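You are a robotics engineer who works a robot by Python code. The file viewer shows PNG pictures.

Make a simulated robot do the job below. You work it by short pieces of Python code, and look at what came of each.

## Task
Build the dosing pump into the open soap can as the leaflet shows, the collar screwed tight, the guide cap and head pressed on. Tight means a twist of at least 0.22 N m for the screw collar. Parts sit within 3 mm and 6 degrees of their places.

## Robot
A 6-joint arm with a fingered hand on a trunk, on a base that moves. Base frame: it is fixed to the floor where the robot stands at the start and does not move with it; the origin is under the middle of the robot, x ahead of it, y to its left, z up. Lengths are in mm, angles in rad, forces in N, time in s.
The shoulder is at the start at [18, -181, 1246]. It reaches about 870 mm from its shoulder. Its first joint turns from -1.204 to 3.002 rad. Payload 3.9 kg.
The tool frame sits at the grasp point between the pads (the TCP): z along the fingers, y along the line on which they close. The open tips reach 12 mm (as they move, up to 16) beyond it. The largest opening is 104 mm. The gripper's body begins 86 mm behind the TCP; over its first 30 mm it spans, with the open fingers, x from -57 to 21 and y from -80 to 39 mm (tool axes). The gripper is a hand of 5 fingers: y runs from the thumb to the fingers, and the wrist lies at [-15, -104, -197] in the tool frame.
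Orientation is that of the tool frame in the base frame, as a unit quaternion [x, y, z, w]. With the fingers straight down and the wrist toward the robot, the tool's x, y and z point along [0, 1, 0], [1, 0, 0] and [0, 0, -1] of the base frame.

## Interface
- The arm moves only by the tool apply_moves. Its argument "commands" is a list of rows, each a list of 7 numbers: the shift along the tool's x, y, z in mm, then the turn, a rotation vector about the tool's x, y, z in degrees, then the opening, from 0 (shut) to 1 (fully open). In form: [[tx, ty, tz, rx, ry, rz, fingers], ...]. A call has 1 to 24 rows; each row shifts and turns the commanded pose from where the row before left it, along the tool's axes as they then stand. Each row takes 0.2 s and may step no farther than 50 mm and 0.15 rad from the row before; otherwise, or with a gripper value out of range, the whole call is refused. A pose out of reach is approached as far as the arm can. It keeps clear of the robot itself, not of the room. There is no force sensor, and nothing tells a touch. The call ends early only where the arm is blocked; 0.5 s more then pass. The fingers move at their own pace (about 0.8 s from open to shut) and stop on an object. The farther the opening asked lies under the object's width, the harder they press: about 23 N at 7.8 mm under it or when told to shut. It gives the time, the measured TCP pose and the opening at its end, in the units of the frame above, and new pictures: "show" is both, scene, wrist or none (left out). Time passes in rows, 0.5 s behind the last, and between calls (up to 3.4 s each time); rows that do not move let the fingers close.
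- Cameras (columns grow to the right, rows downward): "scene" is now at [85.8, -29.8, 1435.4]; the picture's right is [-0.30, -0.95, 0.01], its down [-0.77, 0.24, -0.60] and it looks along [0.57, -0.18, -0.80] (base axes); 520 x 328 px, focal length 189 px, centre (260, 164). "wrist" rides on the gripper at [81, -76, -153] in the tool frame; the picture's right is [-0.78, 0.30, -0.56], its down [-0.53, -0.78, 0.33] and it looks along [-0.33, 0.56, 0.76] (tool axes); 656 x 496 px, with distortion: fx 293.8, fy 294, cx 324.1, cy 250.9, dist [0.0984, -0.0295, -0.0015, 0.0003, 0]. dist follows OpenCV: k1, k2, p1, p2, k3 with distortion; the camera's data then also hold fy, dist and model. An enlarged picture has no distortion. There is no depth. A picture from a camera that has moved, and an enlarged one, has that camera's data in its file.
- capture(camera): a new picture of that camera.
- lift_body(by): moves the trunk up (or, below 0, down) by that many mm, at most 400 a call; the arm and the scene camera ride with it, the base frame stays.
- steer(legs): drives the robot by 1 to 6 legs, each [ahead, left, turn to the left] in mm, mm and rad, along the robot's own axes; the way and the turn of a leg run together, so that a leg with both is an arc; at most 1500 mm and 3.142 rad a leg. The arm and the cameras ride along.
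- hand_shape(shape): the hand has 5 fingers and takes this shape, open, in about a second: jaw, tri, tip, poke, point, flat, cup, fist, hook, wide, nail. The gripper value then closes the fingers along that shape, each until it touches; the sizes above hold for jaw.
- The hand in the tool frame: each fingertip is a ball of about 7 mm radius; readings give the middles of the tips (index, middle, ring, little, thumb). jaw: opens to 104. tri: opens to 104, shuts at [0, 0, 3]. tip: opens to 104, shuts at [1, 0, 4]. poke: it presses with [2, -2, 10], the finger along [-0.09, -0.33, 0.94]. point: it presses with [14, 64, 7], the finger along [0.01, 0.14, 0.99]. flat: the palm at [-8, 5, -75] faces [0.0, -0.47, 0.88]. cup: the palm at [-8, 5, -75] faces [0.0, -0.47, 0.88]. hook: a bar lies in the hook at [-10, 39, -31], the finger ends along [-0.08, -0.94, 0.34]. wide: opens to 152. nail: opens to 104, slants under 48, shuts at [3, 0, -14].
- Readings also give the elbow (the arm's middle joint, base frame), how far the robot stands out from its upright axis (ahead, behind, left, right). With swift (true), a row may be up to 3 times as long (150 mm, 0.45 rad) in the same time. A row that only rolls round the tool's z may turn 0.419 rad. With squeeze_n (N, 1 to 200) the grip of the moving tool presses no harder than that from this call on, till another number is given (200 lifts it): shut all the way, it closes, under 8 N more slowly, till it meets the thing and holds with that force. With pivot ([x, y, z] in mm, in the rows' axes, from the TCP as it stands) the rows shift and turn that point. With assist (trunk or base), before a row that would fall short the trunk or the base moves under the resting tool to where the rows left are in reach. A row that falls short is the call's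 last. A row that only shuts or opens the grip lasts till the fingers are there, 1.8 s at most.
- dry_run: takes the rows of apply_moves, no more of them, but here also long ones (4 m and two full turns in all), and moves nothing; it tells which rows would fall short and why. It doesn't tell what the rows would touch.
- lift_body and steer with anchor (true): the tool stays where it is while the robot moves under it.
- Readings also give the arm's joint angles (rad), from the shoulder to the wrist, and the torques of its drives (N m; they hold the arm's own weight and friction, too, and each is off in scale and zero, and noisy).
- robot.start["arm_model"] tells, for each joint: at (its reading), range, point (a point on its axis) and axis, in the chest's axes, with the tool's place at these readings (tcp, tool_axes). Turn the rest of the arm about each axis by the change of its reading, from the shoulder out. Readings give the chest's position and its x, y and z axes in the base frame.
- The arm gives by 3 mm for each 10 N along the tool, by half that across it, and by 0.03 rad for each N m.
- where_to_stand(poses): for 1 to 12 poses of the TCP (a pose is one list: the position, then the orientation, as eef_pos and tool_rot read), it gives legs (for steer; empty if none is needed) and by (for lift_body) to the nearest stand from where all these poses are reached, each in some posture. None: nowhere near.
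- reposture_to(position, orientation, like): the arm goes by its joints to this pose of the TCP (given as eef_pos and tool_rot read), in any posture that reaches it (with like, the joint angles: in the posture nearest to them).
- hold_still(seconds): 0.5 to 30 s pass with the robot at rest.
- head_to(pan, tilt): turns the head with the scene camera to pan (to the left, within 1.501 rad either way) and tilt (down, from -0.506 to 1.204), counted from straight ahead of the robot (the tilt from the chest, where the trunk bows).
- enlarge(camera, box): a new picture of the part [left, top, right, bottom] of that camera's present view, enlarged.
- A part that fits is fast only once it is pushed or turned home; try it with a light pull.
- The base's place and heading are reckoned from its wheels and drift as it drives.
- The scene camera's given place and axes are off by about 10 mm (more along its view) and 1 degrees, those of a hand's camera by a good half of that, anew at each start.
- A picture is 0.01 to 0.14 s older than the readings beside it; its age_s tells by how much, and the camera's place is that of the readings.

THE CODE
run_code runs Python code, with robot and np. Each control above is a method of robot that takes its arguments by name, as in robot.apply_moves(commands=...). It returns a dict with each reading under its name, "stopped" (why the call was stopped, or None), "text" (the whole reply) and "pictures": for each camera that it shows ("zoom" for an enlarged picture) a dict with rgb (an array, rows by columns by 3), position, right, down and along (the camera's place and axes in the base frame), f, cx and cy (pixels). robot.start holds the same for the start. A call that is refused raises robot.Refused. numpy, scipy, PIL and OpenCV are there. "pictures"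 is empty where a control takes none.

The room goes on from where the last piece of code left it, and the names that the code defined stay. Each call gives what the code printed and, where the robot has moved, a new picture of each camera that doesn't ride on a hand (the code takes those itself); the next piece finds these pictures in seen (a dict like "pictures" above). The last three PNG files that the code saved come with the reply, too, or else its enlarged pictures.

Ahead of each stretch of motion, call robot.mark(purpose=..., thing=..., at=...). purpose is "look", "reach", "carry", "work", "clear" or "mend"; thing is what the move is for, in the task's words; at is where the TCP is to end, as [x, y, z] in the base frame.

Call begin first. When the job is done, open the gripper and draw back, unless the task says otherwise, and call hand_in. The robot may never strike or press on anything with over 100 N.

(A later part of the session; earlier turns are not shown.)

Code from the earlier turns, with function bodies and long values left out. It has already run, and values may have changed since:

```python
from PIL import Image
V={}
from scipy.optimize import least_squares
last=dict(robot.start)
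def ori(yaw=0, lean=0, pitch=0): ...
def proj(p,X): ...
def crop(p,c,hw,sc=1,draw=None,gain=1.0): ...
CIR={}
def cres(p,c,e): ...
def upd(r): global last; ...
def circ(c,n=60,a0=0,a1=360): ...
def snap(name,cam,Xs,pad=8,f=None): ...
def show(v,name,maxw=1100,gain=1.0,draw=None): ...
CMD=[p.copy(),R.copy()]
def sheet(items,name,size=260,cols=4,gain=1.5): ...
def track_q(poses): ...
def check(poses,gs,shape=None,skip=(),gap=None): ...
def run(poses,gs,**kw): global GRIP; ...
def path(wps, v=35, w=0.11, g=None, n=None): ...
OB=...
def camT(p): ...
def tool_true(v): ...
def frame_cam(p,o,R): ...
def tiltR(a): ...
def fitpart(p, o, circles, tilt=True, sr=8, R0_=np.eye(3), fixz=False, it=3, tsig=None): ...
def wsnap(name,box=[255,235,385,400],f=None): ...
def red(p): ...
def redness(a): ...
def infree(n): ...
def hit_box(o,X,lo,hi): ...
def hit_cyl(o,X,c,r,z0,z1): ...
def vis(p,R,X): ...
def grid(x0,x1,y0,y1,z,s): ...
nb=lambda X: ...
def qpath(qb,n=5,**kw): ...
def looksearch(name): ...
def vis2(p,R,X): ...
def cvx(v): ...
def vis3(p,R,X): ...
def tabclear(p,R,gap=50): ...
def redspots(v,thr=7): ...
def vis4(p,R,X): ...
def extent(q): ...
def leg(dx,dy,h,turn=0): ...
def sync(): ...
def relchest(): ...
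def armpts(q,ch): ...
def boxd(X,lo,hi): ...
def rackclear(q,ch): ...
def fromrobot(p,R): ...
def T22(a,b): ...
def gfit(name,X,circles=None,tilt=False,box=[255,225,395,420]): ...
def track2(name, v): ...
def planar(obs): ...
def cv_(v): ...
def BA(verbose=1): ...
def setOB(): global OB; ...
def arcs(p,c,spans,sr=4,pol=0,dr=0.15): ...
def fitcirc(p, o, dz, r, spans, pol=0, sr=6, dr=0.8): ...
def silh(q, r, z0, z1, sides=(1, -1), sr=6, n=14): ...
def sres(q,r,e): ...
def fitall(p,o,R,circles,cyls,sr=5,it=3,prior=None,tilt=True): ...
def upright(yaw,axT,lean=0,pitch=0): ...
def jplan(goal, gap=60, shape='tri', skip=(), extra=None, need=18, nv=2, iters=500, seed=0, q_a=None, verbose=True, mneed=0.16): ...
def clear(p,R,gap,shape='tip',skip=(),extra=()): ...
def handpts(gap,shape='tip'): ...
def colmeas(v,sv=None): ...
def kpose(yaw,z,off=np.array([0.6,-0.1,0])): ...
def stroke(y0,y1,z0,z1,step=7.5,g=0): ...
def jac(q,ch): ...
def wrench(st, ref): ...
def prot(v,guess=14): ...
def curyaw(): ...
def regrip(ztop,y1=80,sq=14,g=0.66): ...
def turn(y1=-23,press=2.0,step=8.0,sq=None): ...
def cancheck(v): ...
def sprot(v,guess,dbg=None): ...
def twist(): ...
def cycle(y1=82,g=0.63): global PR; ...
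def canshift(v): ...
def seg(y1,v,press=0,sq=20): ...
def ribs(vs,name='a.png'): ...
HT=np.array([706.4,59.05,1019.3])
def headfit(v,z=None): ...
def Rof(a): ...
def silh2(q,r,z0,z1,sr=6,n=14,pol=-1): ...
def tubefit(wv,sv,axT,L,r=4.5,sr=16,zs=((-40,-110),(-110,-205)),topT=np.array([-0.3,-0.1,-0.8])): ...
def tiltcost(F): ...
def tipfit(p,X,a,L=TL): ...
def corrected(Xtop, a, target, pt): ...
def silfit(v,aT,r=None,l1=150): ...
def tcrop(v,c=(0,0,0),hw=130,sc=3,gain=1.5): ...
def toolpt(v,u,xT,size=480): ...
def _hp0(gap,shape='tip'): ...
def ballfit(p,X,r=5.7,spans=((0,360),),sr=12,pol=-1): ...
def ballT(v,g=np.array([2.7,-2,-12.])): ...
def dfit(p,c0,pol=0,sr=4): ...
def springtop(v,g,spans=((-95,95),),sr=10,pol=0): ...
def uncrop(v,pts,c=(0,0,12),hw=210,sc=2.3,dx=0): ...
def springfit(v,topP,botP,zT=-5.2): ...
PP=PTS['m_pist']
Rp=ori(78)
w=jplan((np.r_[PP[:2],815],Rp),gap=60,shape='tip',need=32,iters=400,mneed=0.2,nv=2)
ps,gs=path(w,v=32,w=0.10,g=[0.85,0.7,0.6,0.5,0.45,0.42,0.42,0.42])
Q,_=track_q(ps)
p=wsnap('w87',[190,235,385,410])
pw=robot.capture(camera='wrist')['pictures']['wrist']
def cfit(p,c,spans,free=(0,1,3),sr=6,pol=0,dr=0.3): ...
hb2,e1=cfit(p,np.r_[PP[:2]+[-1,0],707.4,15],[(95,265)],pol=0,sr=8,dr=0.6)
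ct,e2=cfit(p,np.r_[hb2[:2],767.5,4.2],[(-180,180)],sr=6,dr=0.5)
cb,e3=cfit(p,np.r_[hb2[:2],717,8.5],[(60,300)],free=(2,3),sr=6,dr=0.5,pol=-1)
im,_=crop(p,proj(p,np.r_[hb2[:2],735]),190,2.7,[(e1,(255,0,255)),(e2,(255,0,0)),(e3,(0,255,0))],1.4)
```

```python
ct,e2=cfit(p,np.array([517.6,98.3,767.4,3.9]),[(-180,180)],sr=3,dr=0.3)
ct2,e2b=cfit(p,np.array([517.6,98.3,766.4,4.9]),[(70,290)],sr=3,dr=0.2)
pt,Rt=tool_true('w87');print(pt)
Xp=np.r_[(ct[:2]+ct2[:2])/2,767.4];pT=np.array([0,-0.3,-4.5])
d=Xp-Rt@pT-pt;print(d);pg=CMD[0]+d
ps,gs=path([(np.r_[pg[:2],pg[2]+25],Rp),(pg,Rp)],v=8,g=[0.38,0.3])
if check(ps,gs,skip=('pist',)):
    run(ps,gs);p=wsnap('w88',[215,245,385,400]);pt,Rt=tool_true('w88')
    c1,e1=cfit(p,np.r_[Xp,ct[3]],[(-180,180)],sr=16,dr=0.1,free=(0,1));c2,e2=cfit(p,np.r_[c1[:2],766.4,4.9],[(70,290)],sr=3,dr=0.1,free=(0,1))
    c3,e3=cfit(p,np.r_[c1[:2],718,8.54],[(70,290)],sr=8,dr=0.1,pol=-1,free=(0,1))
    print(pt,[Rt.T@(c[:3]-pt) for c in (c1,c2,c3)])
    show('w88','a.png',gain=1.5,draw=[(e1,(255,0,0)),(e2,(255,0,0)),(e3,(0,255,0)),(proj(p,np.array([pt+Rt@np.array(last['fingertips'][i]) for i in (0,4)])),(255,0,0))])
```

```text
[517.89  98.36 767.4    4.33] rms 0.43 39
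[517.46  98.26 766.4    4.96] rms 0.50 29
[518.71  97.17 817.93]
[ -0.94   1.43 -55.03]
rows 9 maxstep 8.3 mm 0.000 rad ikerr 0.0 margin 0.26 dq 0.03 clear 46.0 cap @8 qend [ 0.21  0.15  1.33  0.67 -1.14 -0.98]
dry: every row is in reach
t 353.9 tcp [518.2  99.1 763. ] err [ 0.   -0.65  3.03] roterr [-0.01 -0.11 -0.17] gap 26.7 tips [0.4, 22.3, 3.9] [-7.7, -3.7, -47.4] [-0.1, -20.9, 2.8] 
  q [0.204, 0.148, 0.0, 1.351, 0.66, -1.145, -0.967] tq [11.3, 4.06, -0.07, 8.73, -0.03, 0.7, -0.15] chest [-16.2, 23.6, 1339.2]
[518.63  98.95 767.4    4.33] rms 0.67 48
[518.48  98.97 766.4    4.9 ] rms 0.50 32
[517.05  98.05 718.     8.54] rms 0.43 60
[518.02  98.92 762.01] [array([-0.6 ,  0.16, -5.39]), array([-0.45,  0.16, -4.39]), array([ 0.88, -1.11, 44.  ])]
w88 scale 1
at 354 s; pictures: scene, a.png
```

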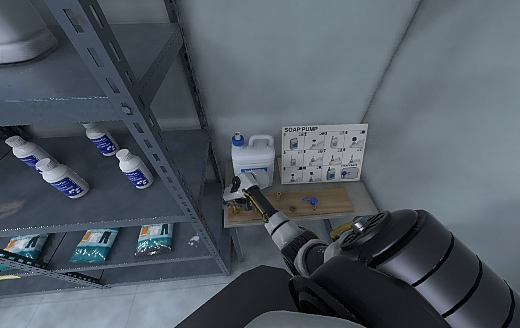

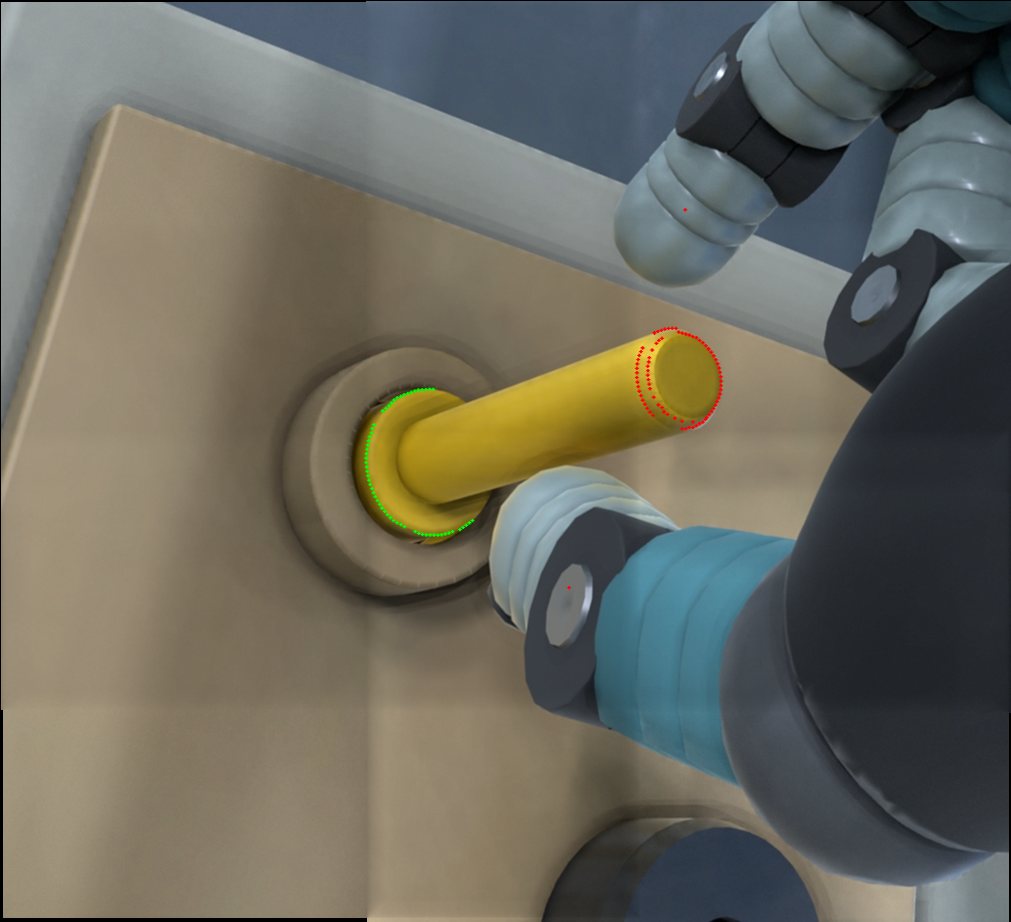

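```python
pg=CMD[0]+Rp@np.array([-0.55,0.3,0])
run([(pg,Rp)]*3,[0.22,0,0],squeeze_n=6)
p=wsnap('w89',[215,245,385,400]);pt,Rt=tool_true('w89')
Image.fromarray(np.hstack([tcrop(v,(0,0,15),250,1.9) for v in ('w88','w89')])).save('a.png')
```

```text
t 356.1 tcp [518.   99.3 762.8] err [-0.8  -0.63  2.83] roterr [-0.01 -0.11 -0.17] gap 5.2 tips [2.9, 8.8, 3.5] [-7.7, -3.8, -52.2] [0.6, -12.1, 3.1] 
  q [0.204, 0.148, 0.0, 1.353, 0.658, -1.145, -0.965] tq [10.75, 3.54, 0.05, 9.22, -0.08, 0.57, -0.12] chest [-16.1, 23.6, 1339.2]
at 356 s; pictures: scene, a.png
```

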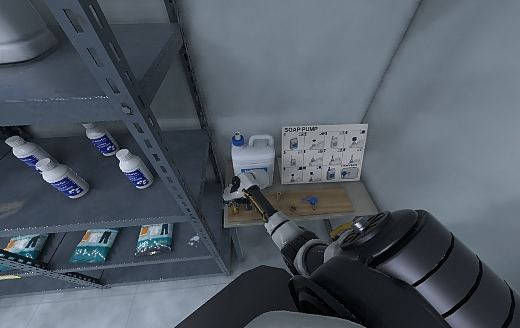

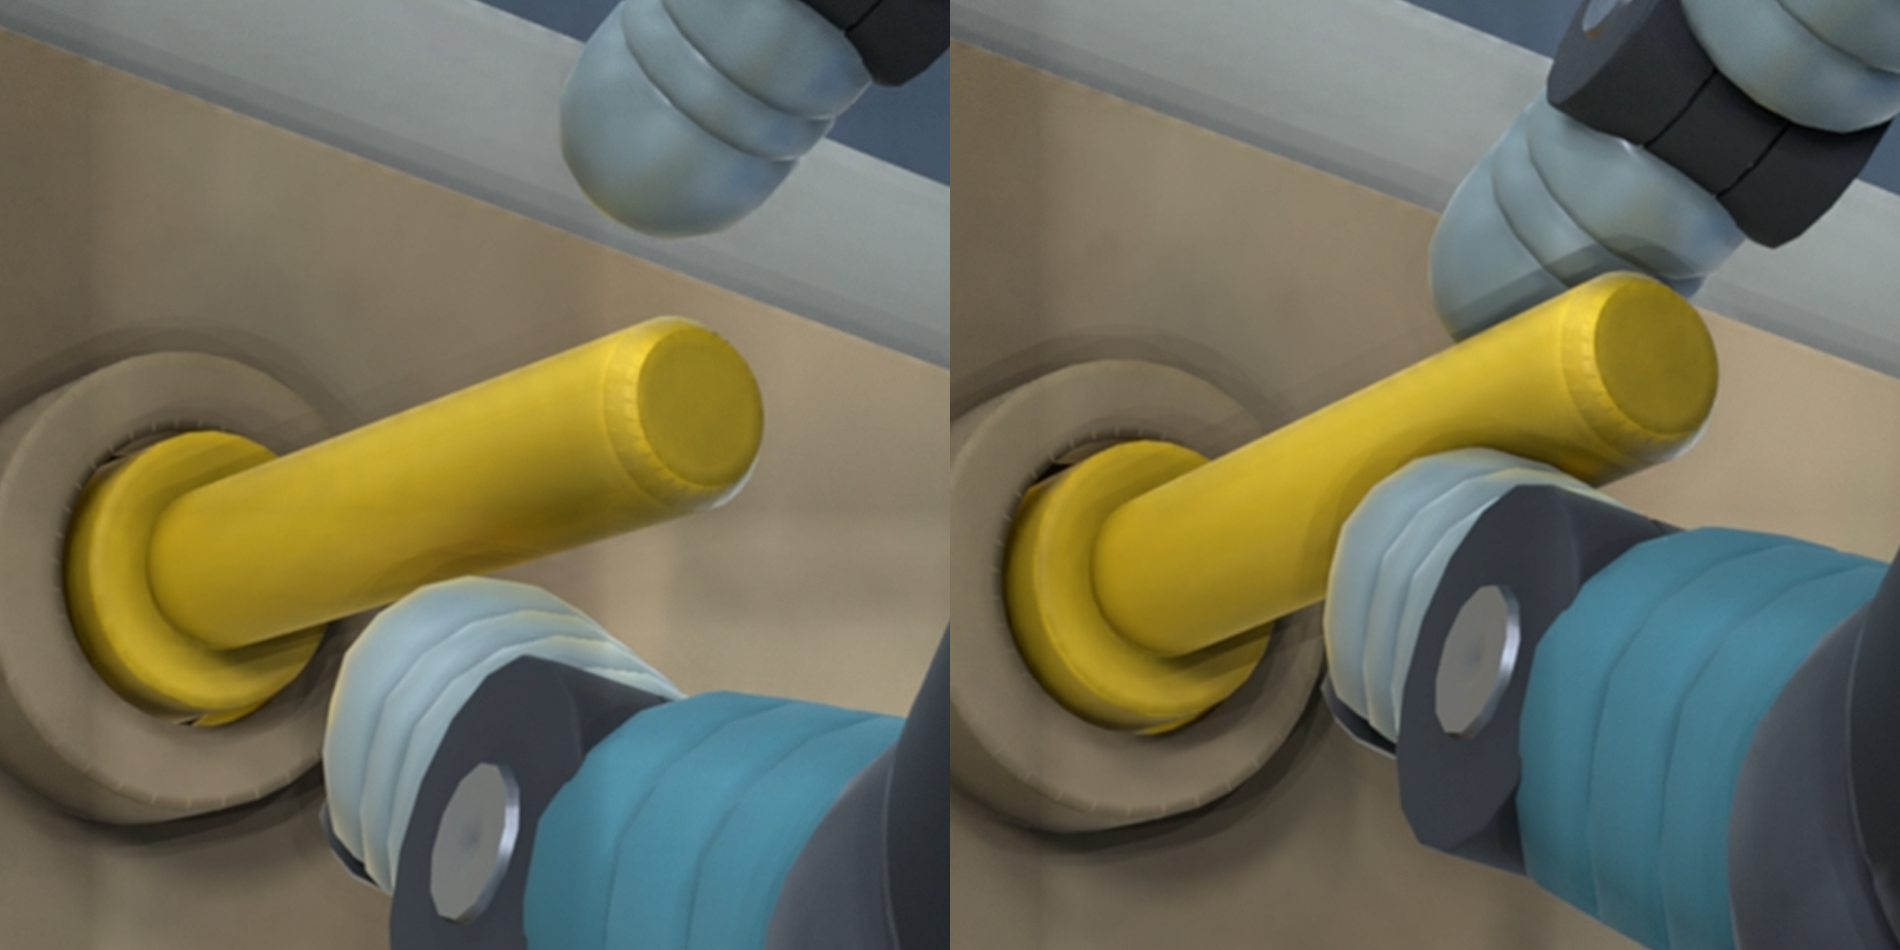

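```python
P0=CMD[0].copy()
robot.mark(purpose='carry',thing='piston',at=[HT[0],HT[1],1042])
run([(P0+[0,0,z],Rp) for z in (0.5,1.5,2.5,3.5,4)],[0]*5)
p=wsnap('w90',[215,245,385,400]);pt,Rt=tool_true('w90')
Image.fromarray(np.hstack([tcrop(v,(0,0,15),250,1.9) for v in ('w89','w90')])).save('a.png')
snap('s90','scene',[PP+[0,0,40],np.r_[PP[:2],700]],10);s=cv_('s90');Image.fromarray(crop(s,proj(s,pt-[0,0,15]),50,9,[],1.4)[0]).save('b.png')
```

```text
t 357.4 tcp [517.2 100.1 767.6] err [-1.6   0.17  3.63] roterr [-0.02 -0.23 -0.17] gap 5.4 tips [1.0, 8.9, 3.5] [-8.0, -1.7, -58.9] [0.6, -12.1, 3.1] 
  q [0.201, 0.148, 0.0, 1.368, 0.656, -1.155, -0.956] tq [10.55, 3.75, -0.05, 9.53, -0.17, 0.56, -0.09] chest [-16.0, 23.6, 1339.2]
at 357 s; pictures: scene, a.png, b.png
```

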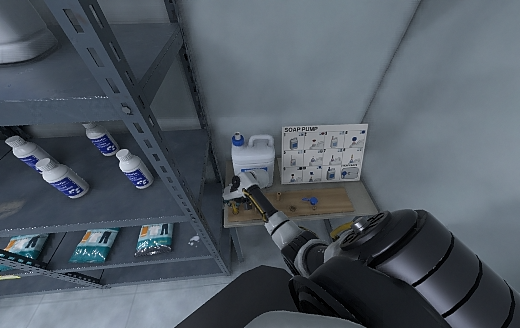

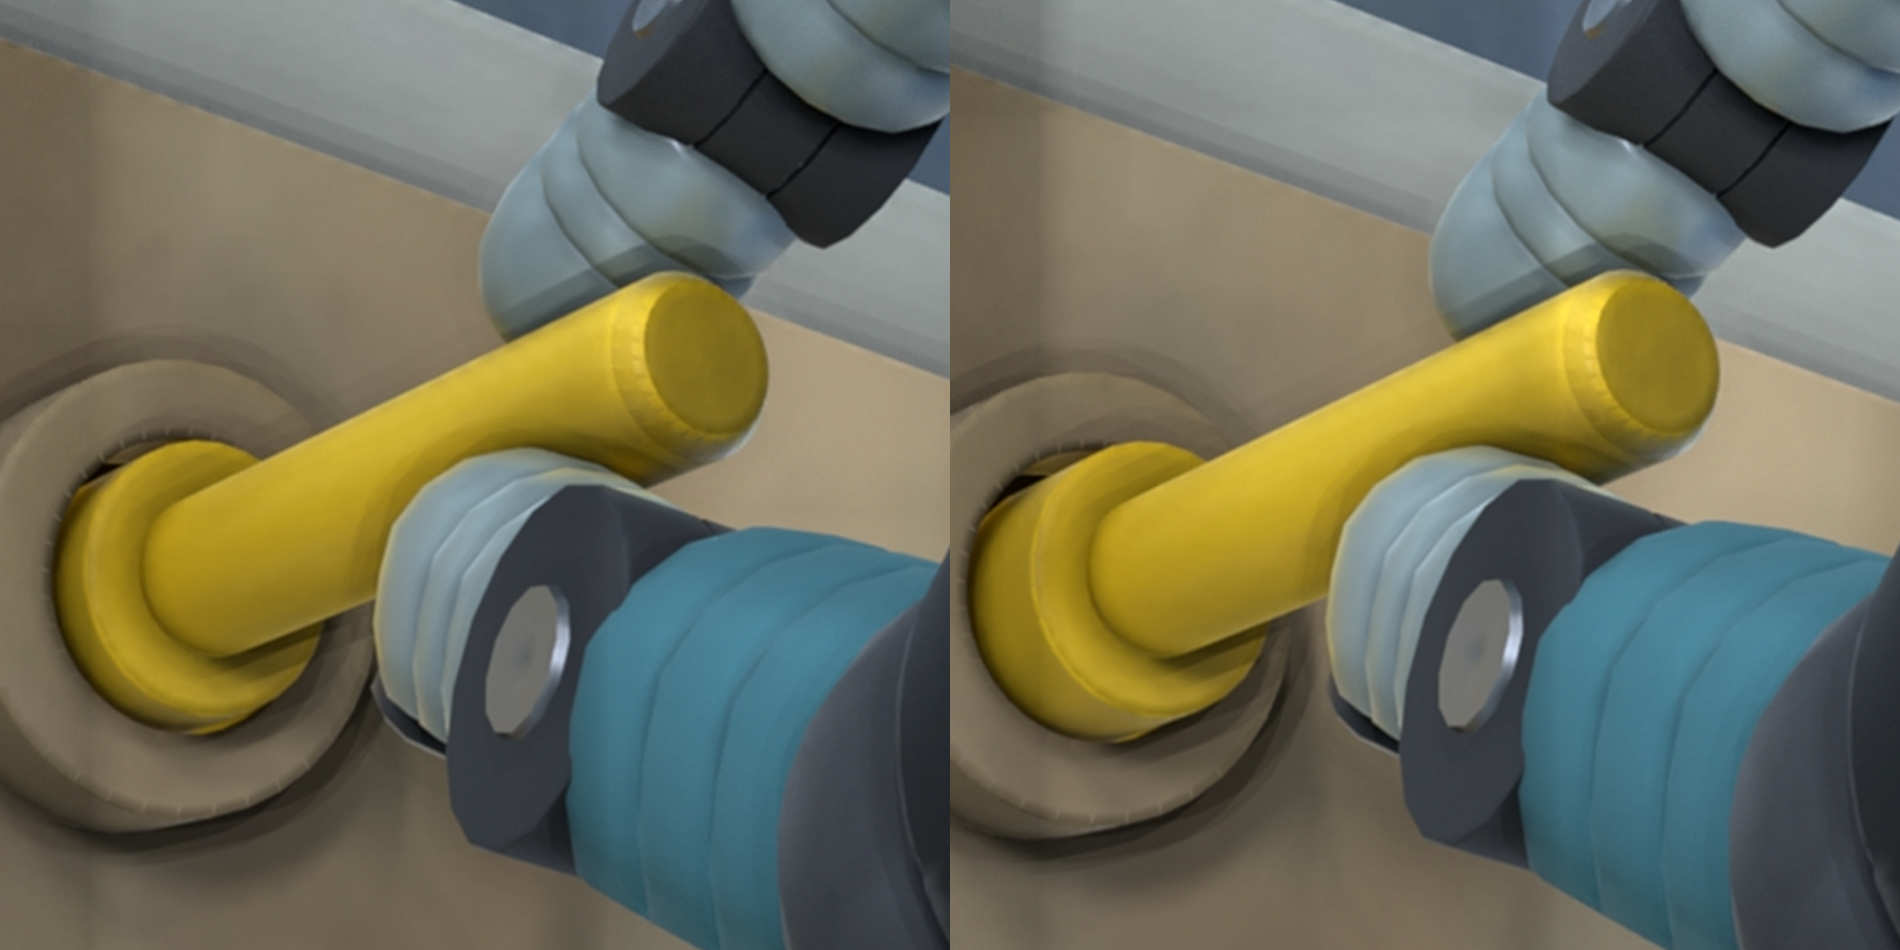

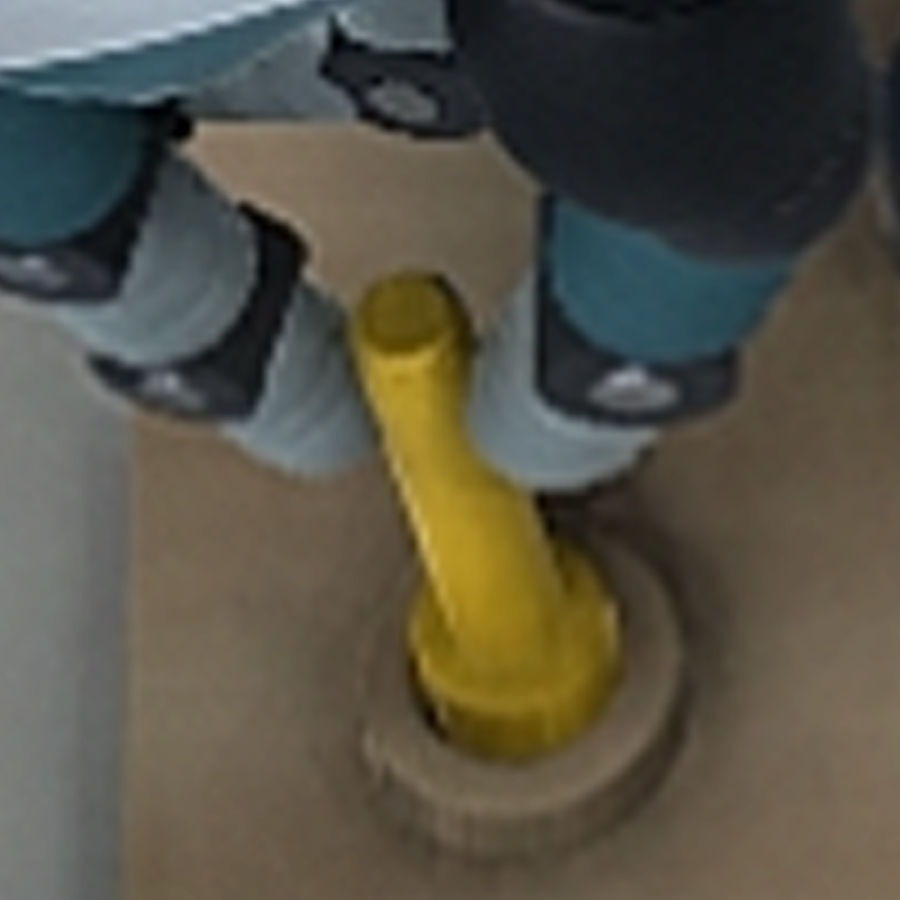

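```python
P0=CMD[0].copy()
ps,gs=path([(P0+[0,0,30],Rp)],v=7);run(ps,gs)
p=wsnap('w91',[215,245,385,400]);pt,Rt=tool_true('w91')
Image.fromarray(np.hstack([tcrop(v,(0,0,20),260,1.85) for v in ('w90','w91')])).save('a.png')
snap('s91','scene',[PP+[0,0,60],np.r_[PP[:2],700]],10);s=cv_('s91');Image.fromarray(crop(s,proj(s,pt-[0,0,25]),50,9,[],1.4)[0]).save('b.png')
```

```text
t 359.2 tcp [517.7  98.7 795.4] err [-1.1  -1.23  1.43] roterr [-0.01 -0.11 -0.17] gap 3.5 tips [1.0, 8.9, 3.5] [-8.0, -1.7, -58.9] [0.6, -12.1, 3.1] 
  q [0.187, 0.161, 0.0, 1.478, 0.644, -1.232, -0.894] tq [11.18, 3.19, -0.3, 9.08, -0.09, 0.59, -0.12] chest [-16.1, 23.6, 1339.2]
at 359 s; pictures: scene, a.png, b.png
```

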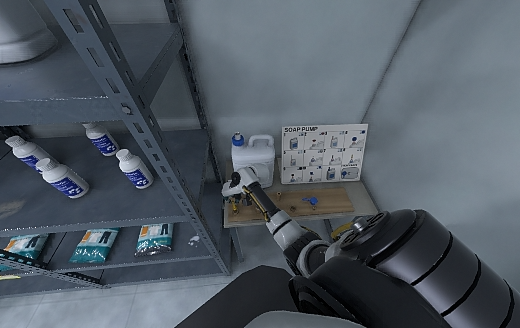

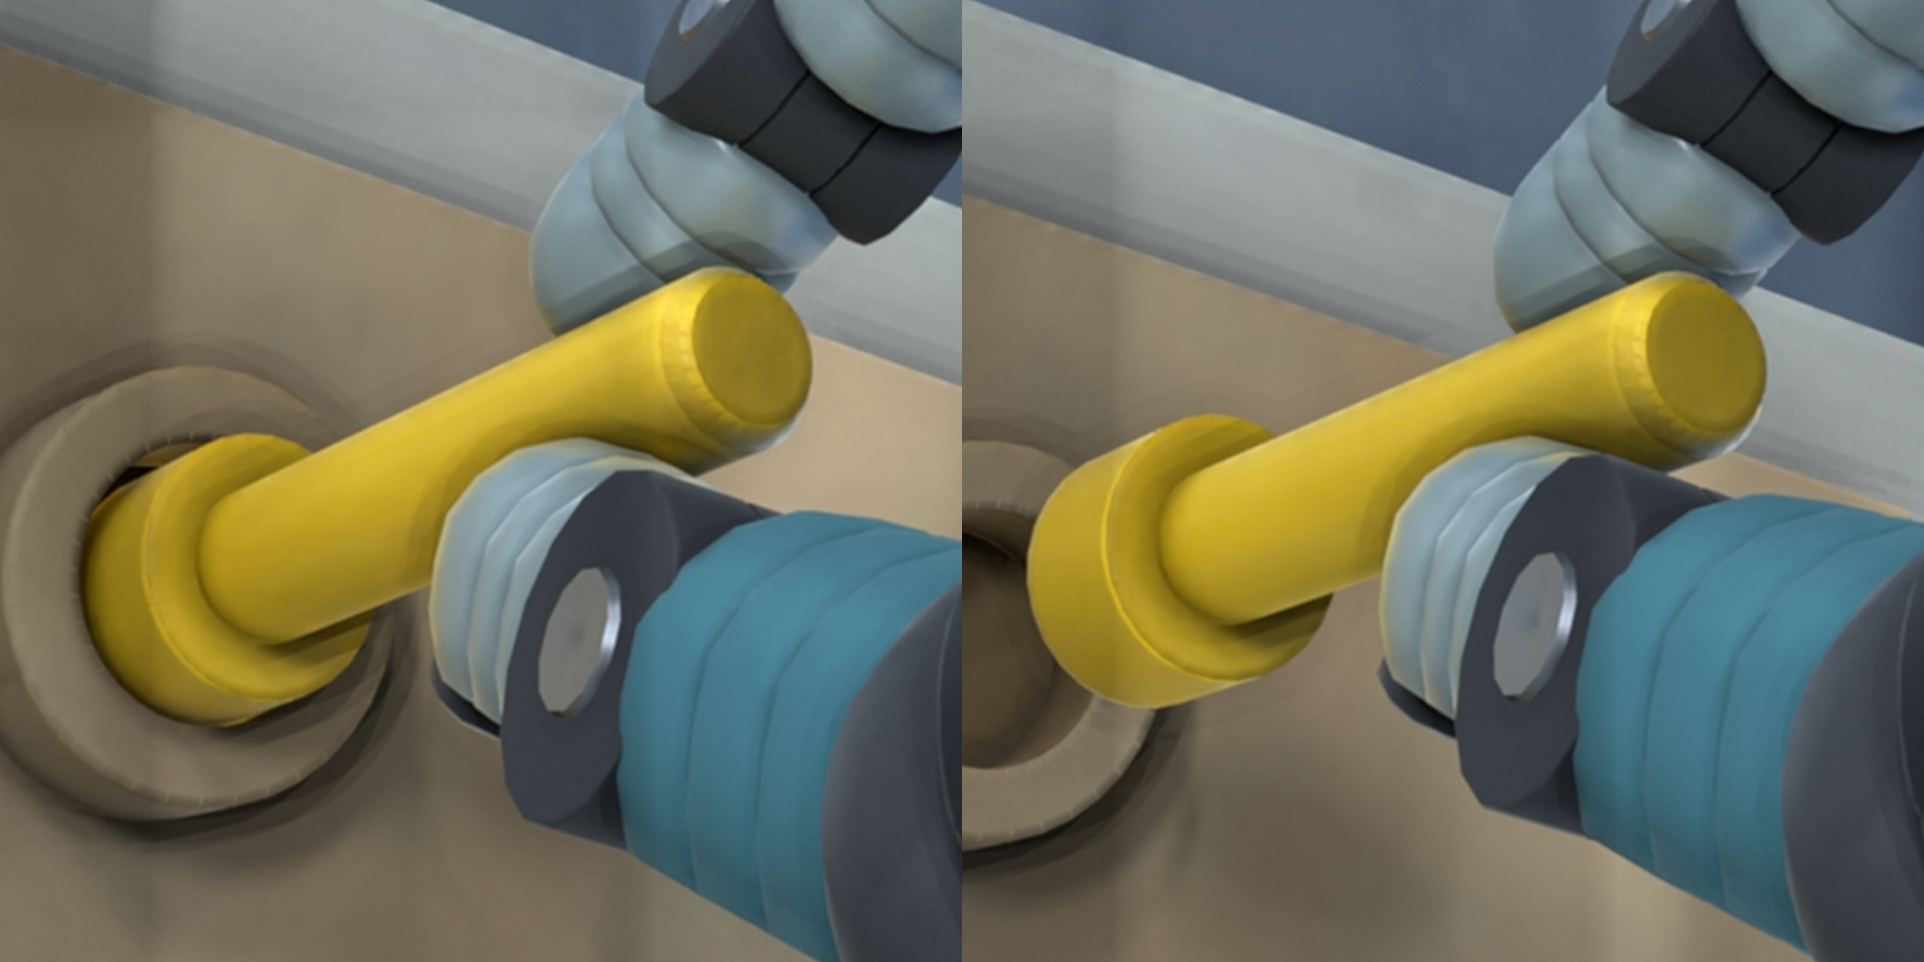

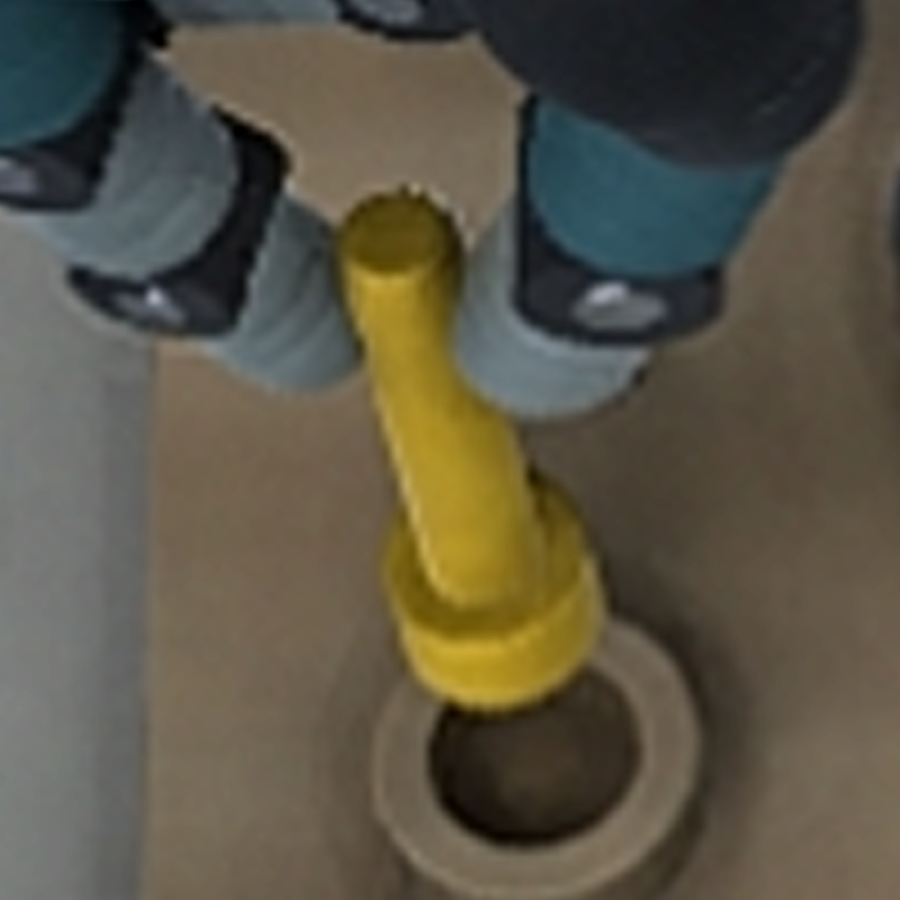

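```python
E={}
for v,top,base in (('w87',(517.6,98.3),(516.8,97.6)),('w88',(518.5,98.95),(517.05,98.05))):
    q=cv_(v)
    E[v]=[cfit(q,np.r_[top,766.4,4.95],[(75,285)],sr=2,dr=0.1,free=(0,1))[1],cfit(q,np.r_[base,718,8.54],[(65,295)],sr=2,dr=0.1,pol=-1,free=(0,1))[1],cfit(q,np.r_[top,767.4,3.9],[(100,260)],sr=1.5,dr=0.2,pol=-1,free=(0,1,3))[1]]
q=cv_('s87');a1,e1=cfit(q,np.r_[518.5,98.3,766.4,4.95],[(-90,90)],sr=3,dr=0.1,pol=-1,free=(0,1));a2,e2=cfit(q,np.r_[517.5,98,718,8.54],[(60,100),(260,300)],sr=3,dr=0.1,pol=-1,free=(0,1))
def f(x):
    r=[]
    for i,v in enumerate(E):
        q=cv_(v);o=x[6+3*i:9+3*i];c=np.r_[x[:2],0]+o
        r+=[cres(q,np.r_[c+[0,0,x[2]],x[4]],E[v][0]),cres(q,np.r_[c+[0,0,x[3]],x[5]],E[v][1]),o/0.7*1.0]
    return np.concatenate(r)
o=least_squares(f,np.r_[517.5,98.2,767,717.5,4.95,8.54,np.zeros(6)],loss='soft_l1',f_scale=0.5);print(o.x,np.sqrt(np.mean(o.fun**2)))
sheet([(v,np.r_[518,98,740],45,[(proj(cv_(v),circ(np.r_[o.x[:2],o.x[2],o.x[4]],12)),(255,0,0)),(proj(cv_(v),circ(np.r_[o.x[:2],o.x[3],o.x[5]],16)),(255,0,0))],v) for v in ('s87','s42b','s77','w31')],'a.png',size=450,cols=4)
```

```text
[517.46  98.25 766.4    4.95] rms 0.45 26
[516.8   97.6  718.     8.54] rms 0.30 54
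[517.95  98.5  767.4    4.46] rms 0.56 19
[518.52  99.   766.4    4.95] rms 0.47 30
[517.05  98.04 718.     8.54] rms 0.42 64
[518.56  98.98 767.4    4.34] rms 0.40 21
[519.29  98.05 766.4    4.95] rms 0.30 16
[516.9   97.39 718.     8.54] rms 0.50 32
[513.6   95.9  774.26 725.64   4.68   8.19   0.23  -0.     0.    -0.23   0.    -0.  ] 0.6629394039133149
at 359 s; pictures: a.png
```

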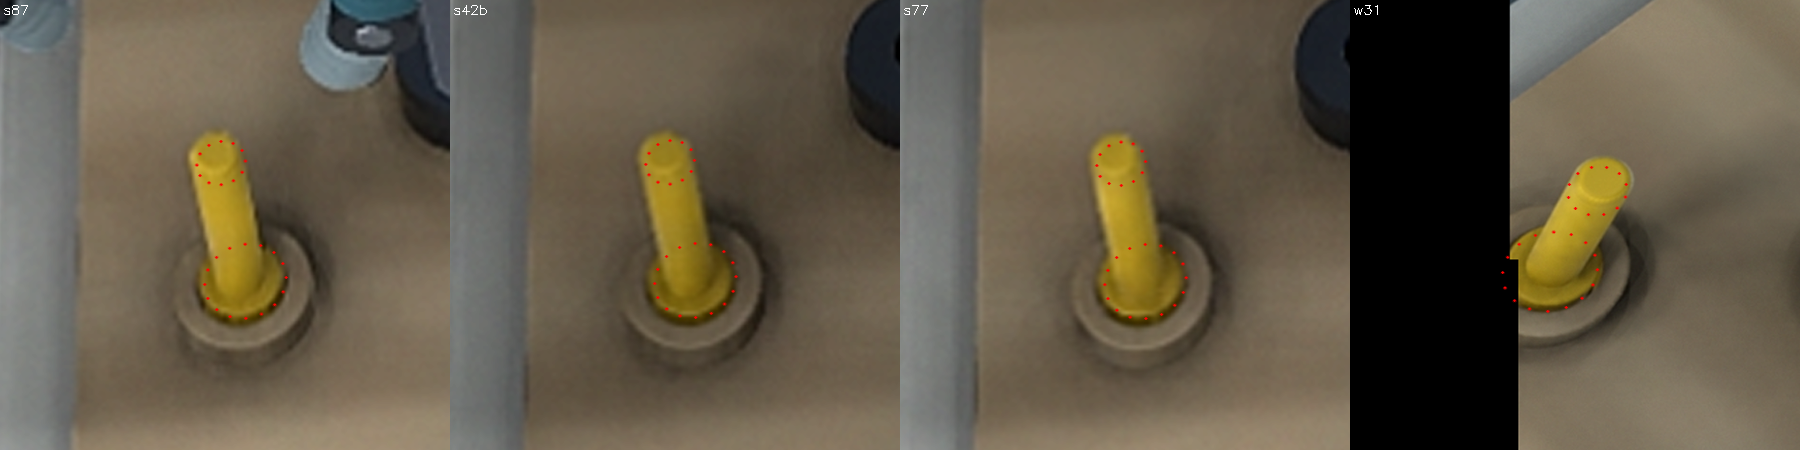

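```python
PL=61.7;PC=[(-1.2,4.95,80,240,0),(-51.6,8.54,70,290,0)];PY=[(4.95,-28,-45,(1,-1))]
def pistfit(v,pT,pA,circles,cyls=PY,sr=6,zp=-7.0):
    q=cv_(v);pt,Rt=tool_true(v);X=pt+Rt@pT;R=Rof(Rt@pA)
    for s_ in (sr,2): X,R,e,rms=fitall(q,X,R,circles,cyls,sr=s_,prior=lambda o,R:((Rt.T@(o-pt))[2]-zp)/0.35)
    print(v,'top',Rt.T@(X-pt),'axis',(Rt.T@R[:,2]).round(4).tolist(),'bottom',Rt.T@(X-R[:,2]*PL-pt),'rms %.2f'%rms);return Rt.T@(X-pt),Rt.T@R[:,2],e
pT,pA,e=pistfit('w91',np.array([1.2,1.3,-7.0]),np.array([0.0,0.03,-1]),PC,sr=10)
p=cv_('w91');pt,Rt=tool_true('w91');g=frame_cam(p,pt+Rt@pT,Rof(Rt@pA))
cb,eb=cfit(g,[0,0,-61,8.54],[(100,260)],free=(2,3),sr=6,dr=0.2)
im,_=crop(p,proj(p,pt+Rt@np.array([0,0,20.])),260,1.9,[(e,(255,0,0)),(eb,(0,255,0))],1.4);Image.fromarray(im).save('a.png')
s=cv_('s91');g=frame_cam(s,pt+Rt@pT,Rof(Rt@pA));Image.fromarray(crop(s,proj(s,pt-[0,0,25]),50,9,[(proj(g,circ(np.array([0,0,z,r]),24)),(255,0,0)) for z,r in ((-1.2,4.95),(-51.6,8.54),(cb[2],8.54))],1.4)[0]).save('b.png')
```

```text
w91 top [ 0.98  1.6  -6.33] axis [-0.0047, 0.0345, -0.9994] bottom [ 1.27 -0.53 55.34] rms 0.39
[  0.     0.   -62.95   8.55] rms 0.21 43
at 359 s; pictures: a.png, b.png
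```

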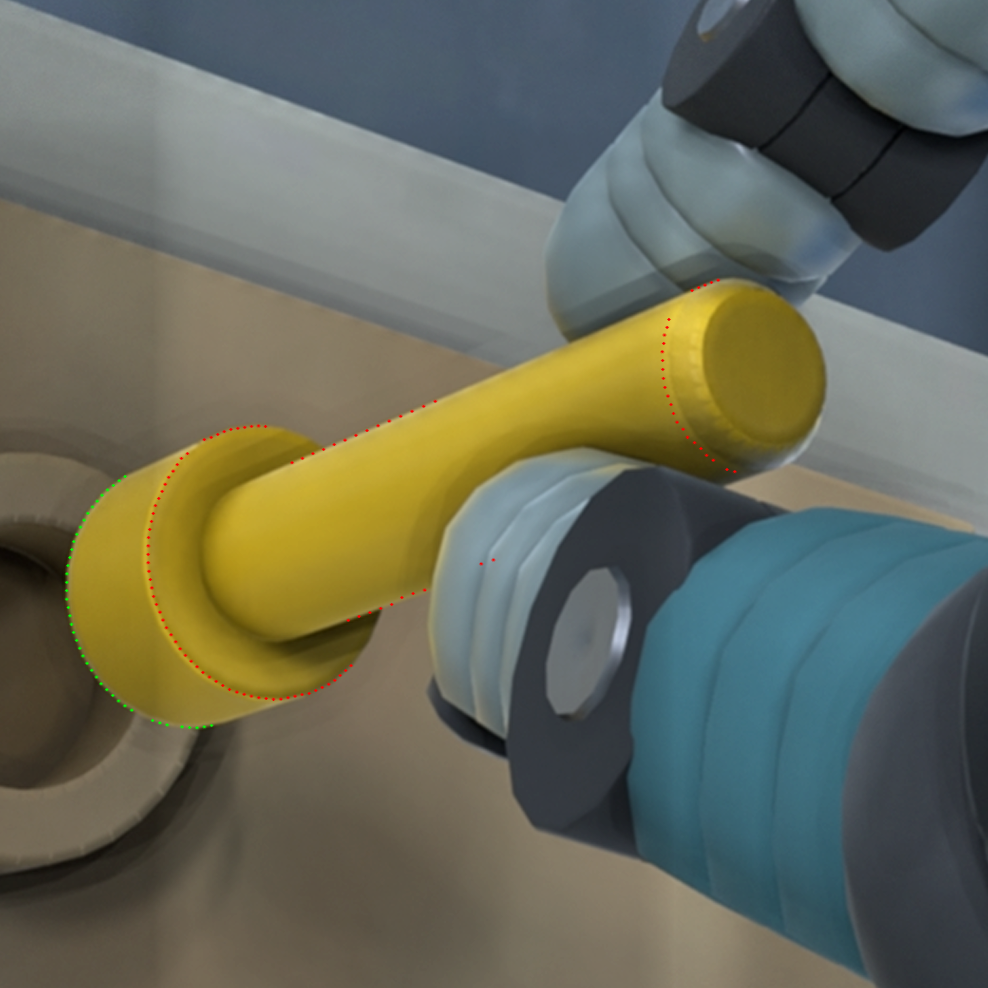

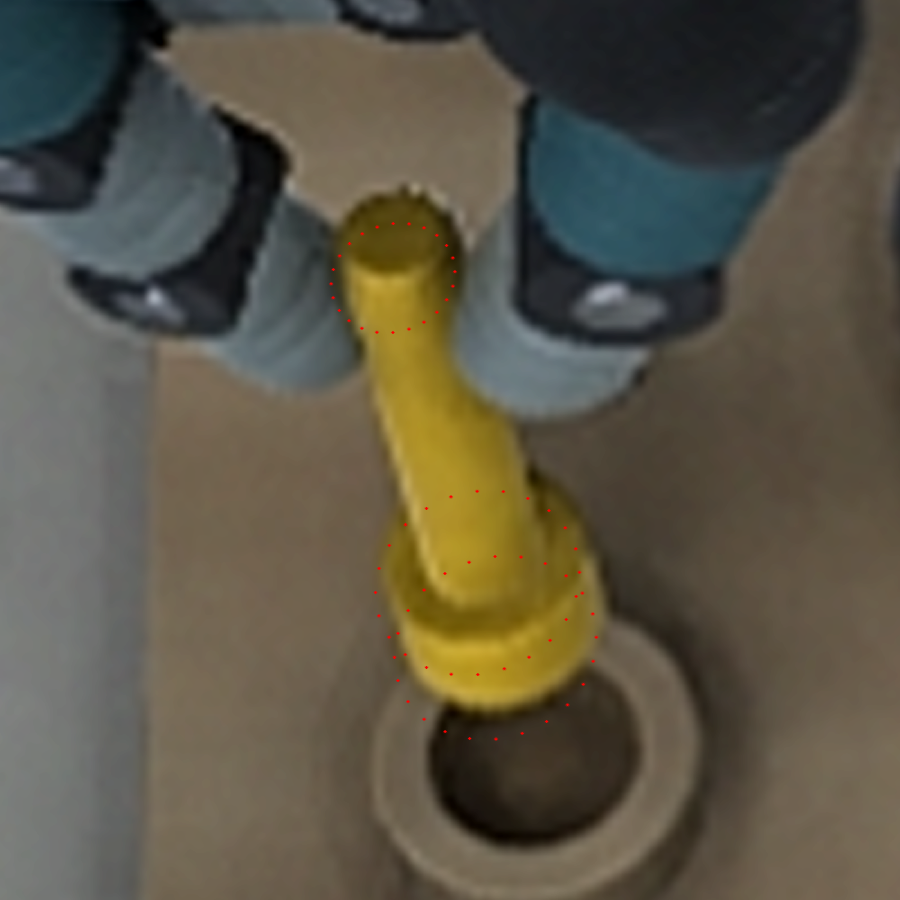

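```python
PL=63.0;PC=[(-1.2,4.95,80,240,0),(-51.6,8.54,70,290,0),(-62.95,8.55,100,260,0)];PY=[(4.95,-34,-45,(1,-1))]
OB['pist']=[(517.2,97.9,14.3,716)]
HELD=np.array([np.r_[pT-pA*l,r] for l,r in ((20,5),(35,5),(50,8.6),(57,8.6))])
Ru=upright(68,pA);pB=pT-pA*PL
gp=np.r_[HT[:2],HT[2]+12]-Ru@pB-np.array([-0.5,0.2,2.6])
w=jplan((gp+[-22,3,8],Ru),gap=6,shape='tip',need=32,iters=400,mneed=0.22,nv=2)
for a_,b in w: print(a_,np.degrees(np.arctan2(b[1,1],b[0,1])).round(),b[:,2],'%.0f %s'%clear(a_,b,6,'tip'))
ps,gs=path(w+[(gp,Ru)],v=28,w=0.07);ok=check(ps,gs,gap=6);print([round(clear(a_,b,6,'tip')[0]) for a_,b in ps])
```

```text
len 414 ang 12 clear 32.9 margin 0.26 extra 0.0 elbow ymin -166
[537.28  80.84 863.  ] 75.0 [ 0.02  0.03 -1.  ] 43 can
[549.49  70.58 925.89] 75.0 [ 0.02  0.04 -1.  ] 37 can
[572.64  68.49 986.33] 74.0 [ 0.02  0.04 -1.  ] 58 can
[ 609.66   70.56 1048.44] 74.0 [ 0.03  0.04 -1.  ] 41 can
[ 642.69   72.45 1102.66] 74.0 [ 0.02  0.04 -1.  ] 54 hous
[ 663.34   71.53 1127.19] 72.0 [ 0.02  0.05 -1.  ] 57 hous
[ 676.21   67.35 1119.04] 70.0 [ 0.01  0.04 -1.  ] 44 hous
[ 685.32   60.19 1093.33] 68.0 [ 0.02  0.03 -1.  ] 16 hous
rows 18 maxstep 30.6 mm 0.043 rad ikerr 0.0 margin 0.26 dq 0.10 clear 6.1 hous @17 qend [ 0.84  0.44  1.28  0.8  -1.61 -0.64]
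dry: every row is in reach
[28, 45, 48, 42, 38, 37, 47, 61, 50, 39, 41, 56, 55, 58, 43, 18, 8, 6]
at 359 s; pictures: scene
```

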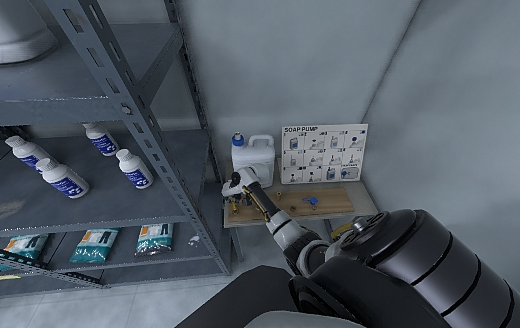

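```python
ww=w[:4]+[(np.array([645.,68,1092]),upright(72,pA)),(np.array([685.,63,1103]),upright(69.5,pA)),(gp,Ru)]
ps,gs=path(ww,v=27,w=0.07);ok=check(ps,gs,gap=6);print([round(clear(a_,b,6,'tip')[0]) for a_,b in ps])
def pistlook(v,sv,hspans=((0,12.05,80,280,0),(0,10.0,110,250,0)),circles=None):
    global pT,pA,pB
    p=wsnap(v,[195,240,385,405]);pt,Rt=tool_true(v)
    pT,pA,e=pistfit(v,pT,pA,circles or PC,PY,zp=-6.4);pB=pT-pA*PL
    oh,_,eh,rms=fitpart(p,HT,list(hspans),tilt=False,sr=7,fixz=True);print('housing',oh,'rms %.2f'%rms,'bottom',pt+Rt@pB,'axis',(Rt@pA).round(4).tolist(),'offset',oh-(pt+Rt@pB))
    im,_=crop(p,proj(p,pt+Rt@np.array([0,0,35.])),270,1.9,[(e,(255,0,0)),(eh,(255,0,255))],1.3);Image.fromarray(im).save('a.png')
    snap(sv,'scene',[HT+[0,0,90],HT-[0,0,50]],12);s=cv_(sv);Image.fromarray(crop(s,proj(s,HT+[0,0,20]),55,9,[],1.3)[0]).save('b.png')
    return oh,pt,Rt
if ok:
    run(ps,gs);oh,pt,Rt=pistlook('w92','s92')
```

```text
rows 17 maxstep 28.6 mm 0.026 rad ikerr 0.0 margin 0.28 dq 0.12 clear 6.1 hous @16 qend [ 0.84  0.44  1.28  0.8  -1.61 -0.64]
dry: every row is in reach
[28, 44, 48, 42, 38, 37, 45, 59, 52, 40, 40, 53, 50, 33, 24, 14, 6]
t 363.8 tcp [ 706.    57.8 1087.5] err [-1.32  0.61  2.17] roterr [-0.08 -0.14 -0.49] gap 4.2 tips [0.8, 9.5, 4.0] [-8.0, -1.7, -58.9] [0.9, -10.0, 3.1] 
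  q [0.831, 0.429, 0.0, 1.318, 0.787, -1.627, -0.618] tq [16.31, 5.93, 0.03, 8.38, -0.16, 0.85, -0.12] chest [-15.6, 23.9, 1340.6]
w92 top [ 0.56  2.26 -6.34] axis [-0.011, 0.0348, -0.9993] bottom [ 1.26  0.06 56.62] rms 0.26
housing [ 706.19   59.85 1019.3 ] rms 0.22 bottom [ 705.78   58.9  1030.92] axis [0.0038, 0.0006, 1.0] offset [  0.41   0.96 -11.62]
at 364 s; pictures: scene, a.png, b.png
```

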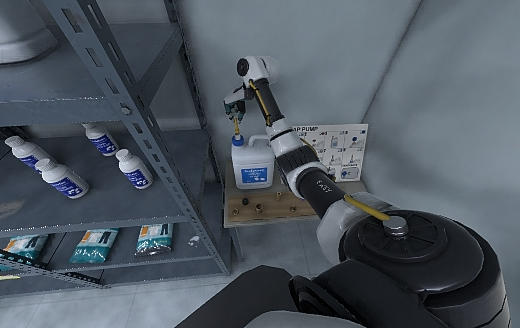

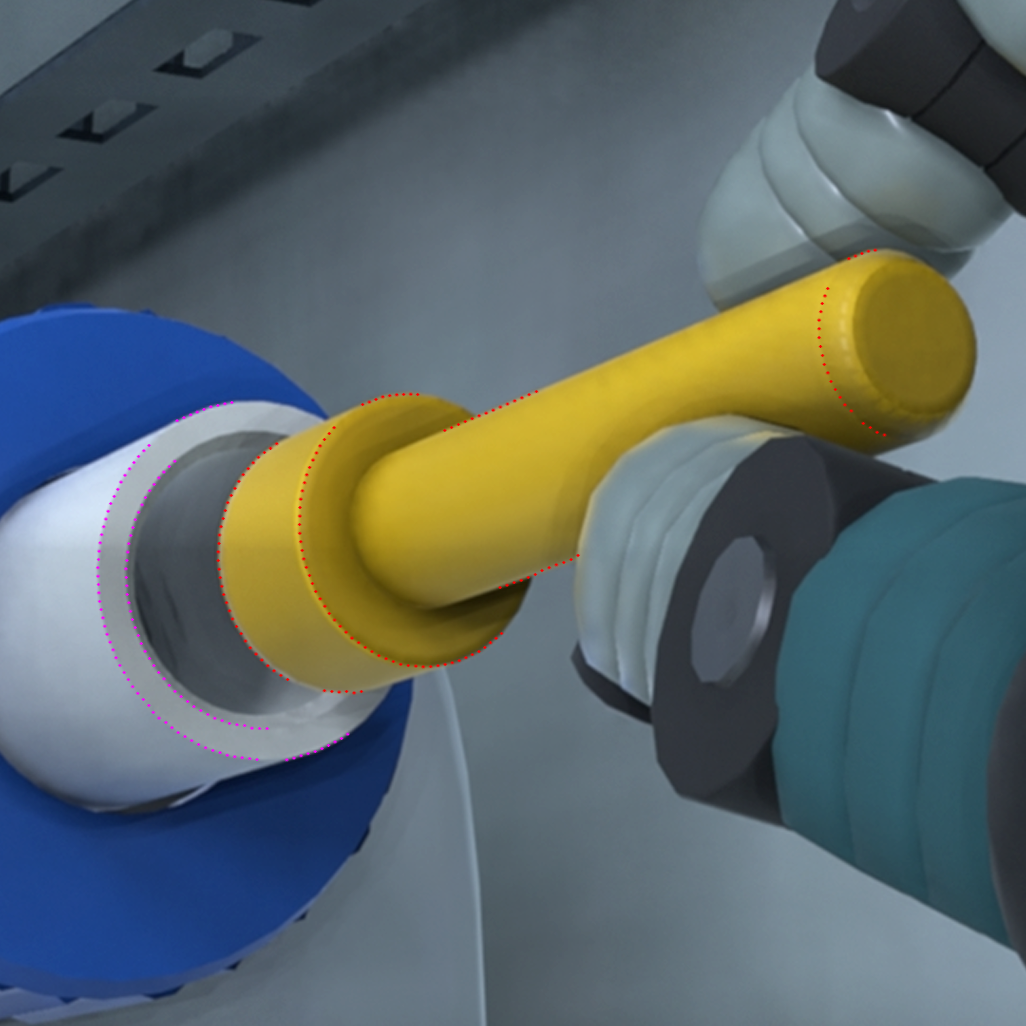

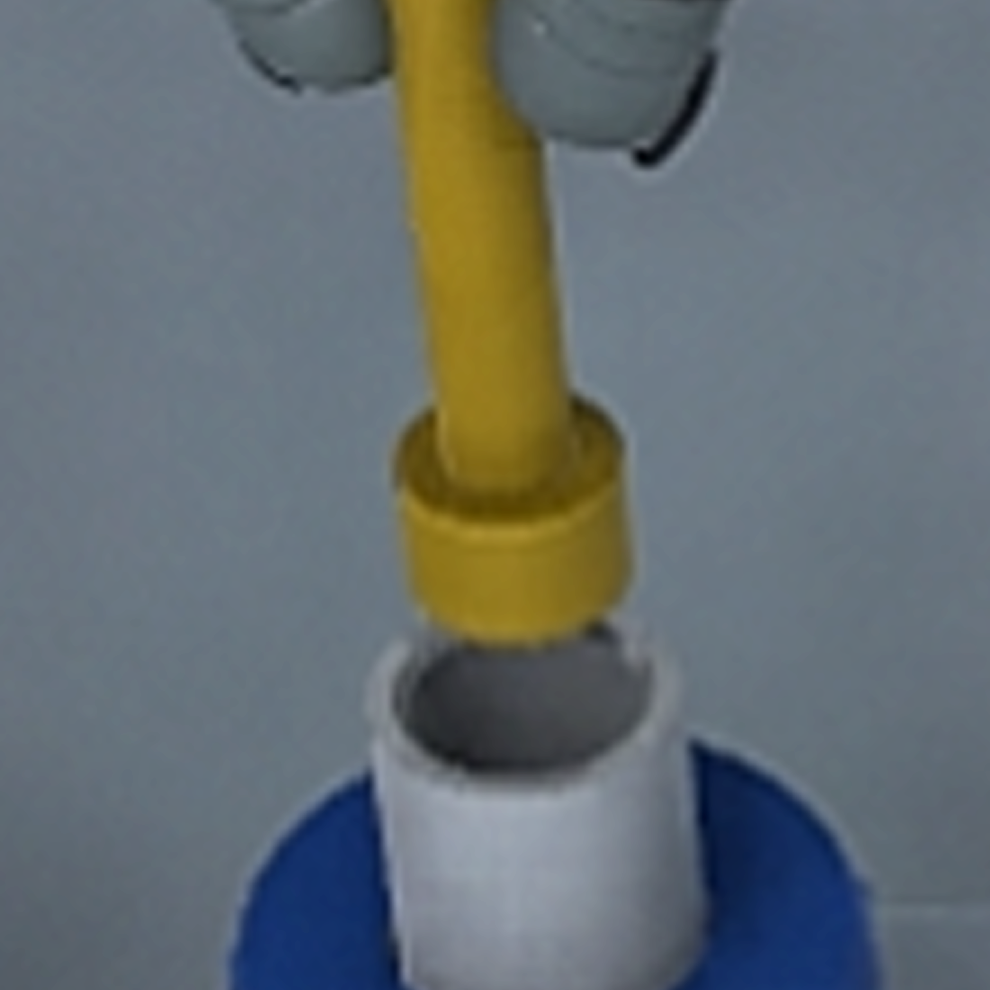

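```python
d=np.array([0.4,0.9,-10.0]);c0=CMD[0].copy()
run([(c0+d*[a,a,b],Ru) for a,b in ((0.5,0.2),(0.9,0.55),(1,0.85),(1,1))],[0]*4)
oh,pt,Rt=pistlook('w93','s93',hspans=((0,12.05,80,280,0),))
```

```text
t 364.9 tcp [ 706.9   58.  1076.6] err [-0.82 -0.09  1.27] roterr [-0.08 -0.14 -0.49] gap 4.2 tips [0.8, 9.5, 4.0] [-8.0, -1.7, -58.9] [0.9, -10.0, 3.1] 
  q [0.822, 0.424, 0.0, 1.299, 0.784, -1.606, -0.632] tq [16.45, 6.49, -0.25, 8.68, -0.09, 1.06, -0.09] chest [-15.6, 23.9, 1340.6]
w93 top [ 0.61  2.22 -6.43] axis [-0.011, 0.0347, -0.9993] bottom [ 1.3   0.03 56.53] rms 0.23
housing [ 705.07   59.15 1019.3 ] rms 0.25 bottom [ 705.6    59.42 1021.04] axis [0.0052, 0.0005, 1.0] offset [-0.53 -0.27 -1.74]
at 365 s; pictures: scene, a.png, b.png
```

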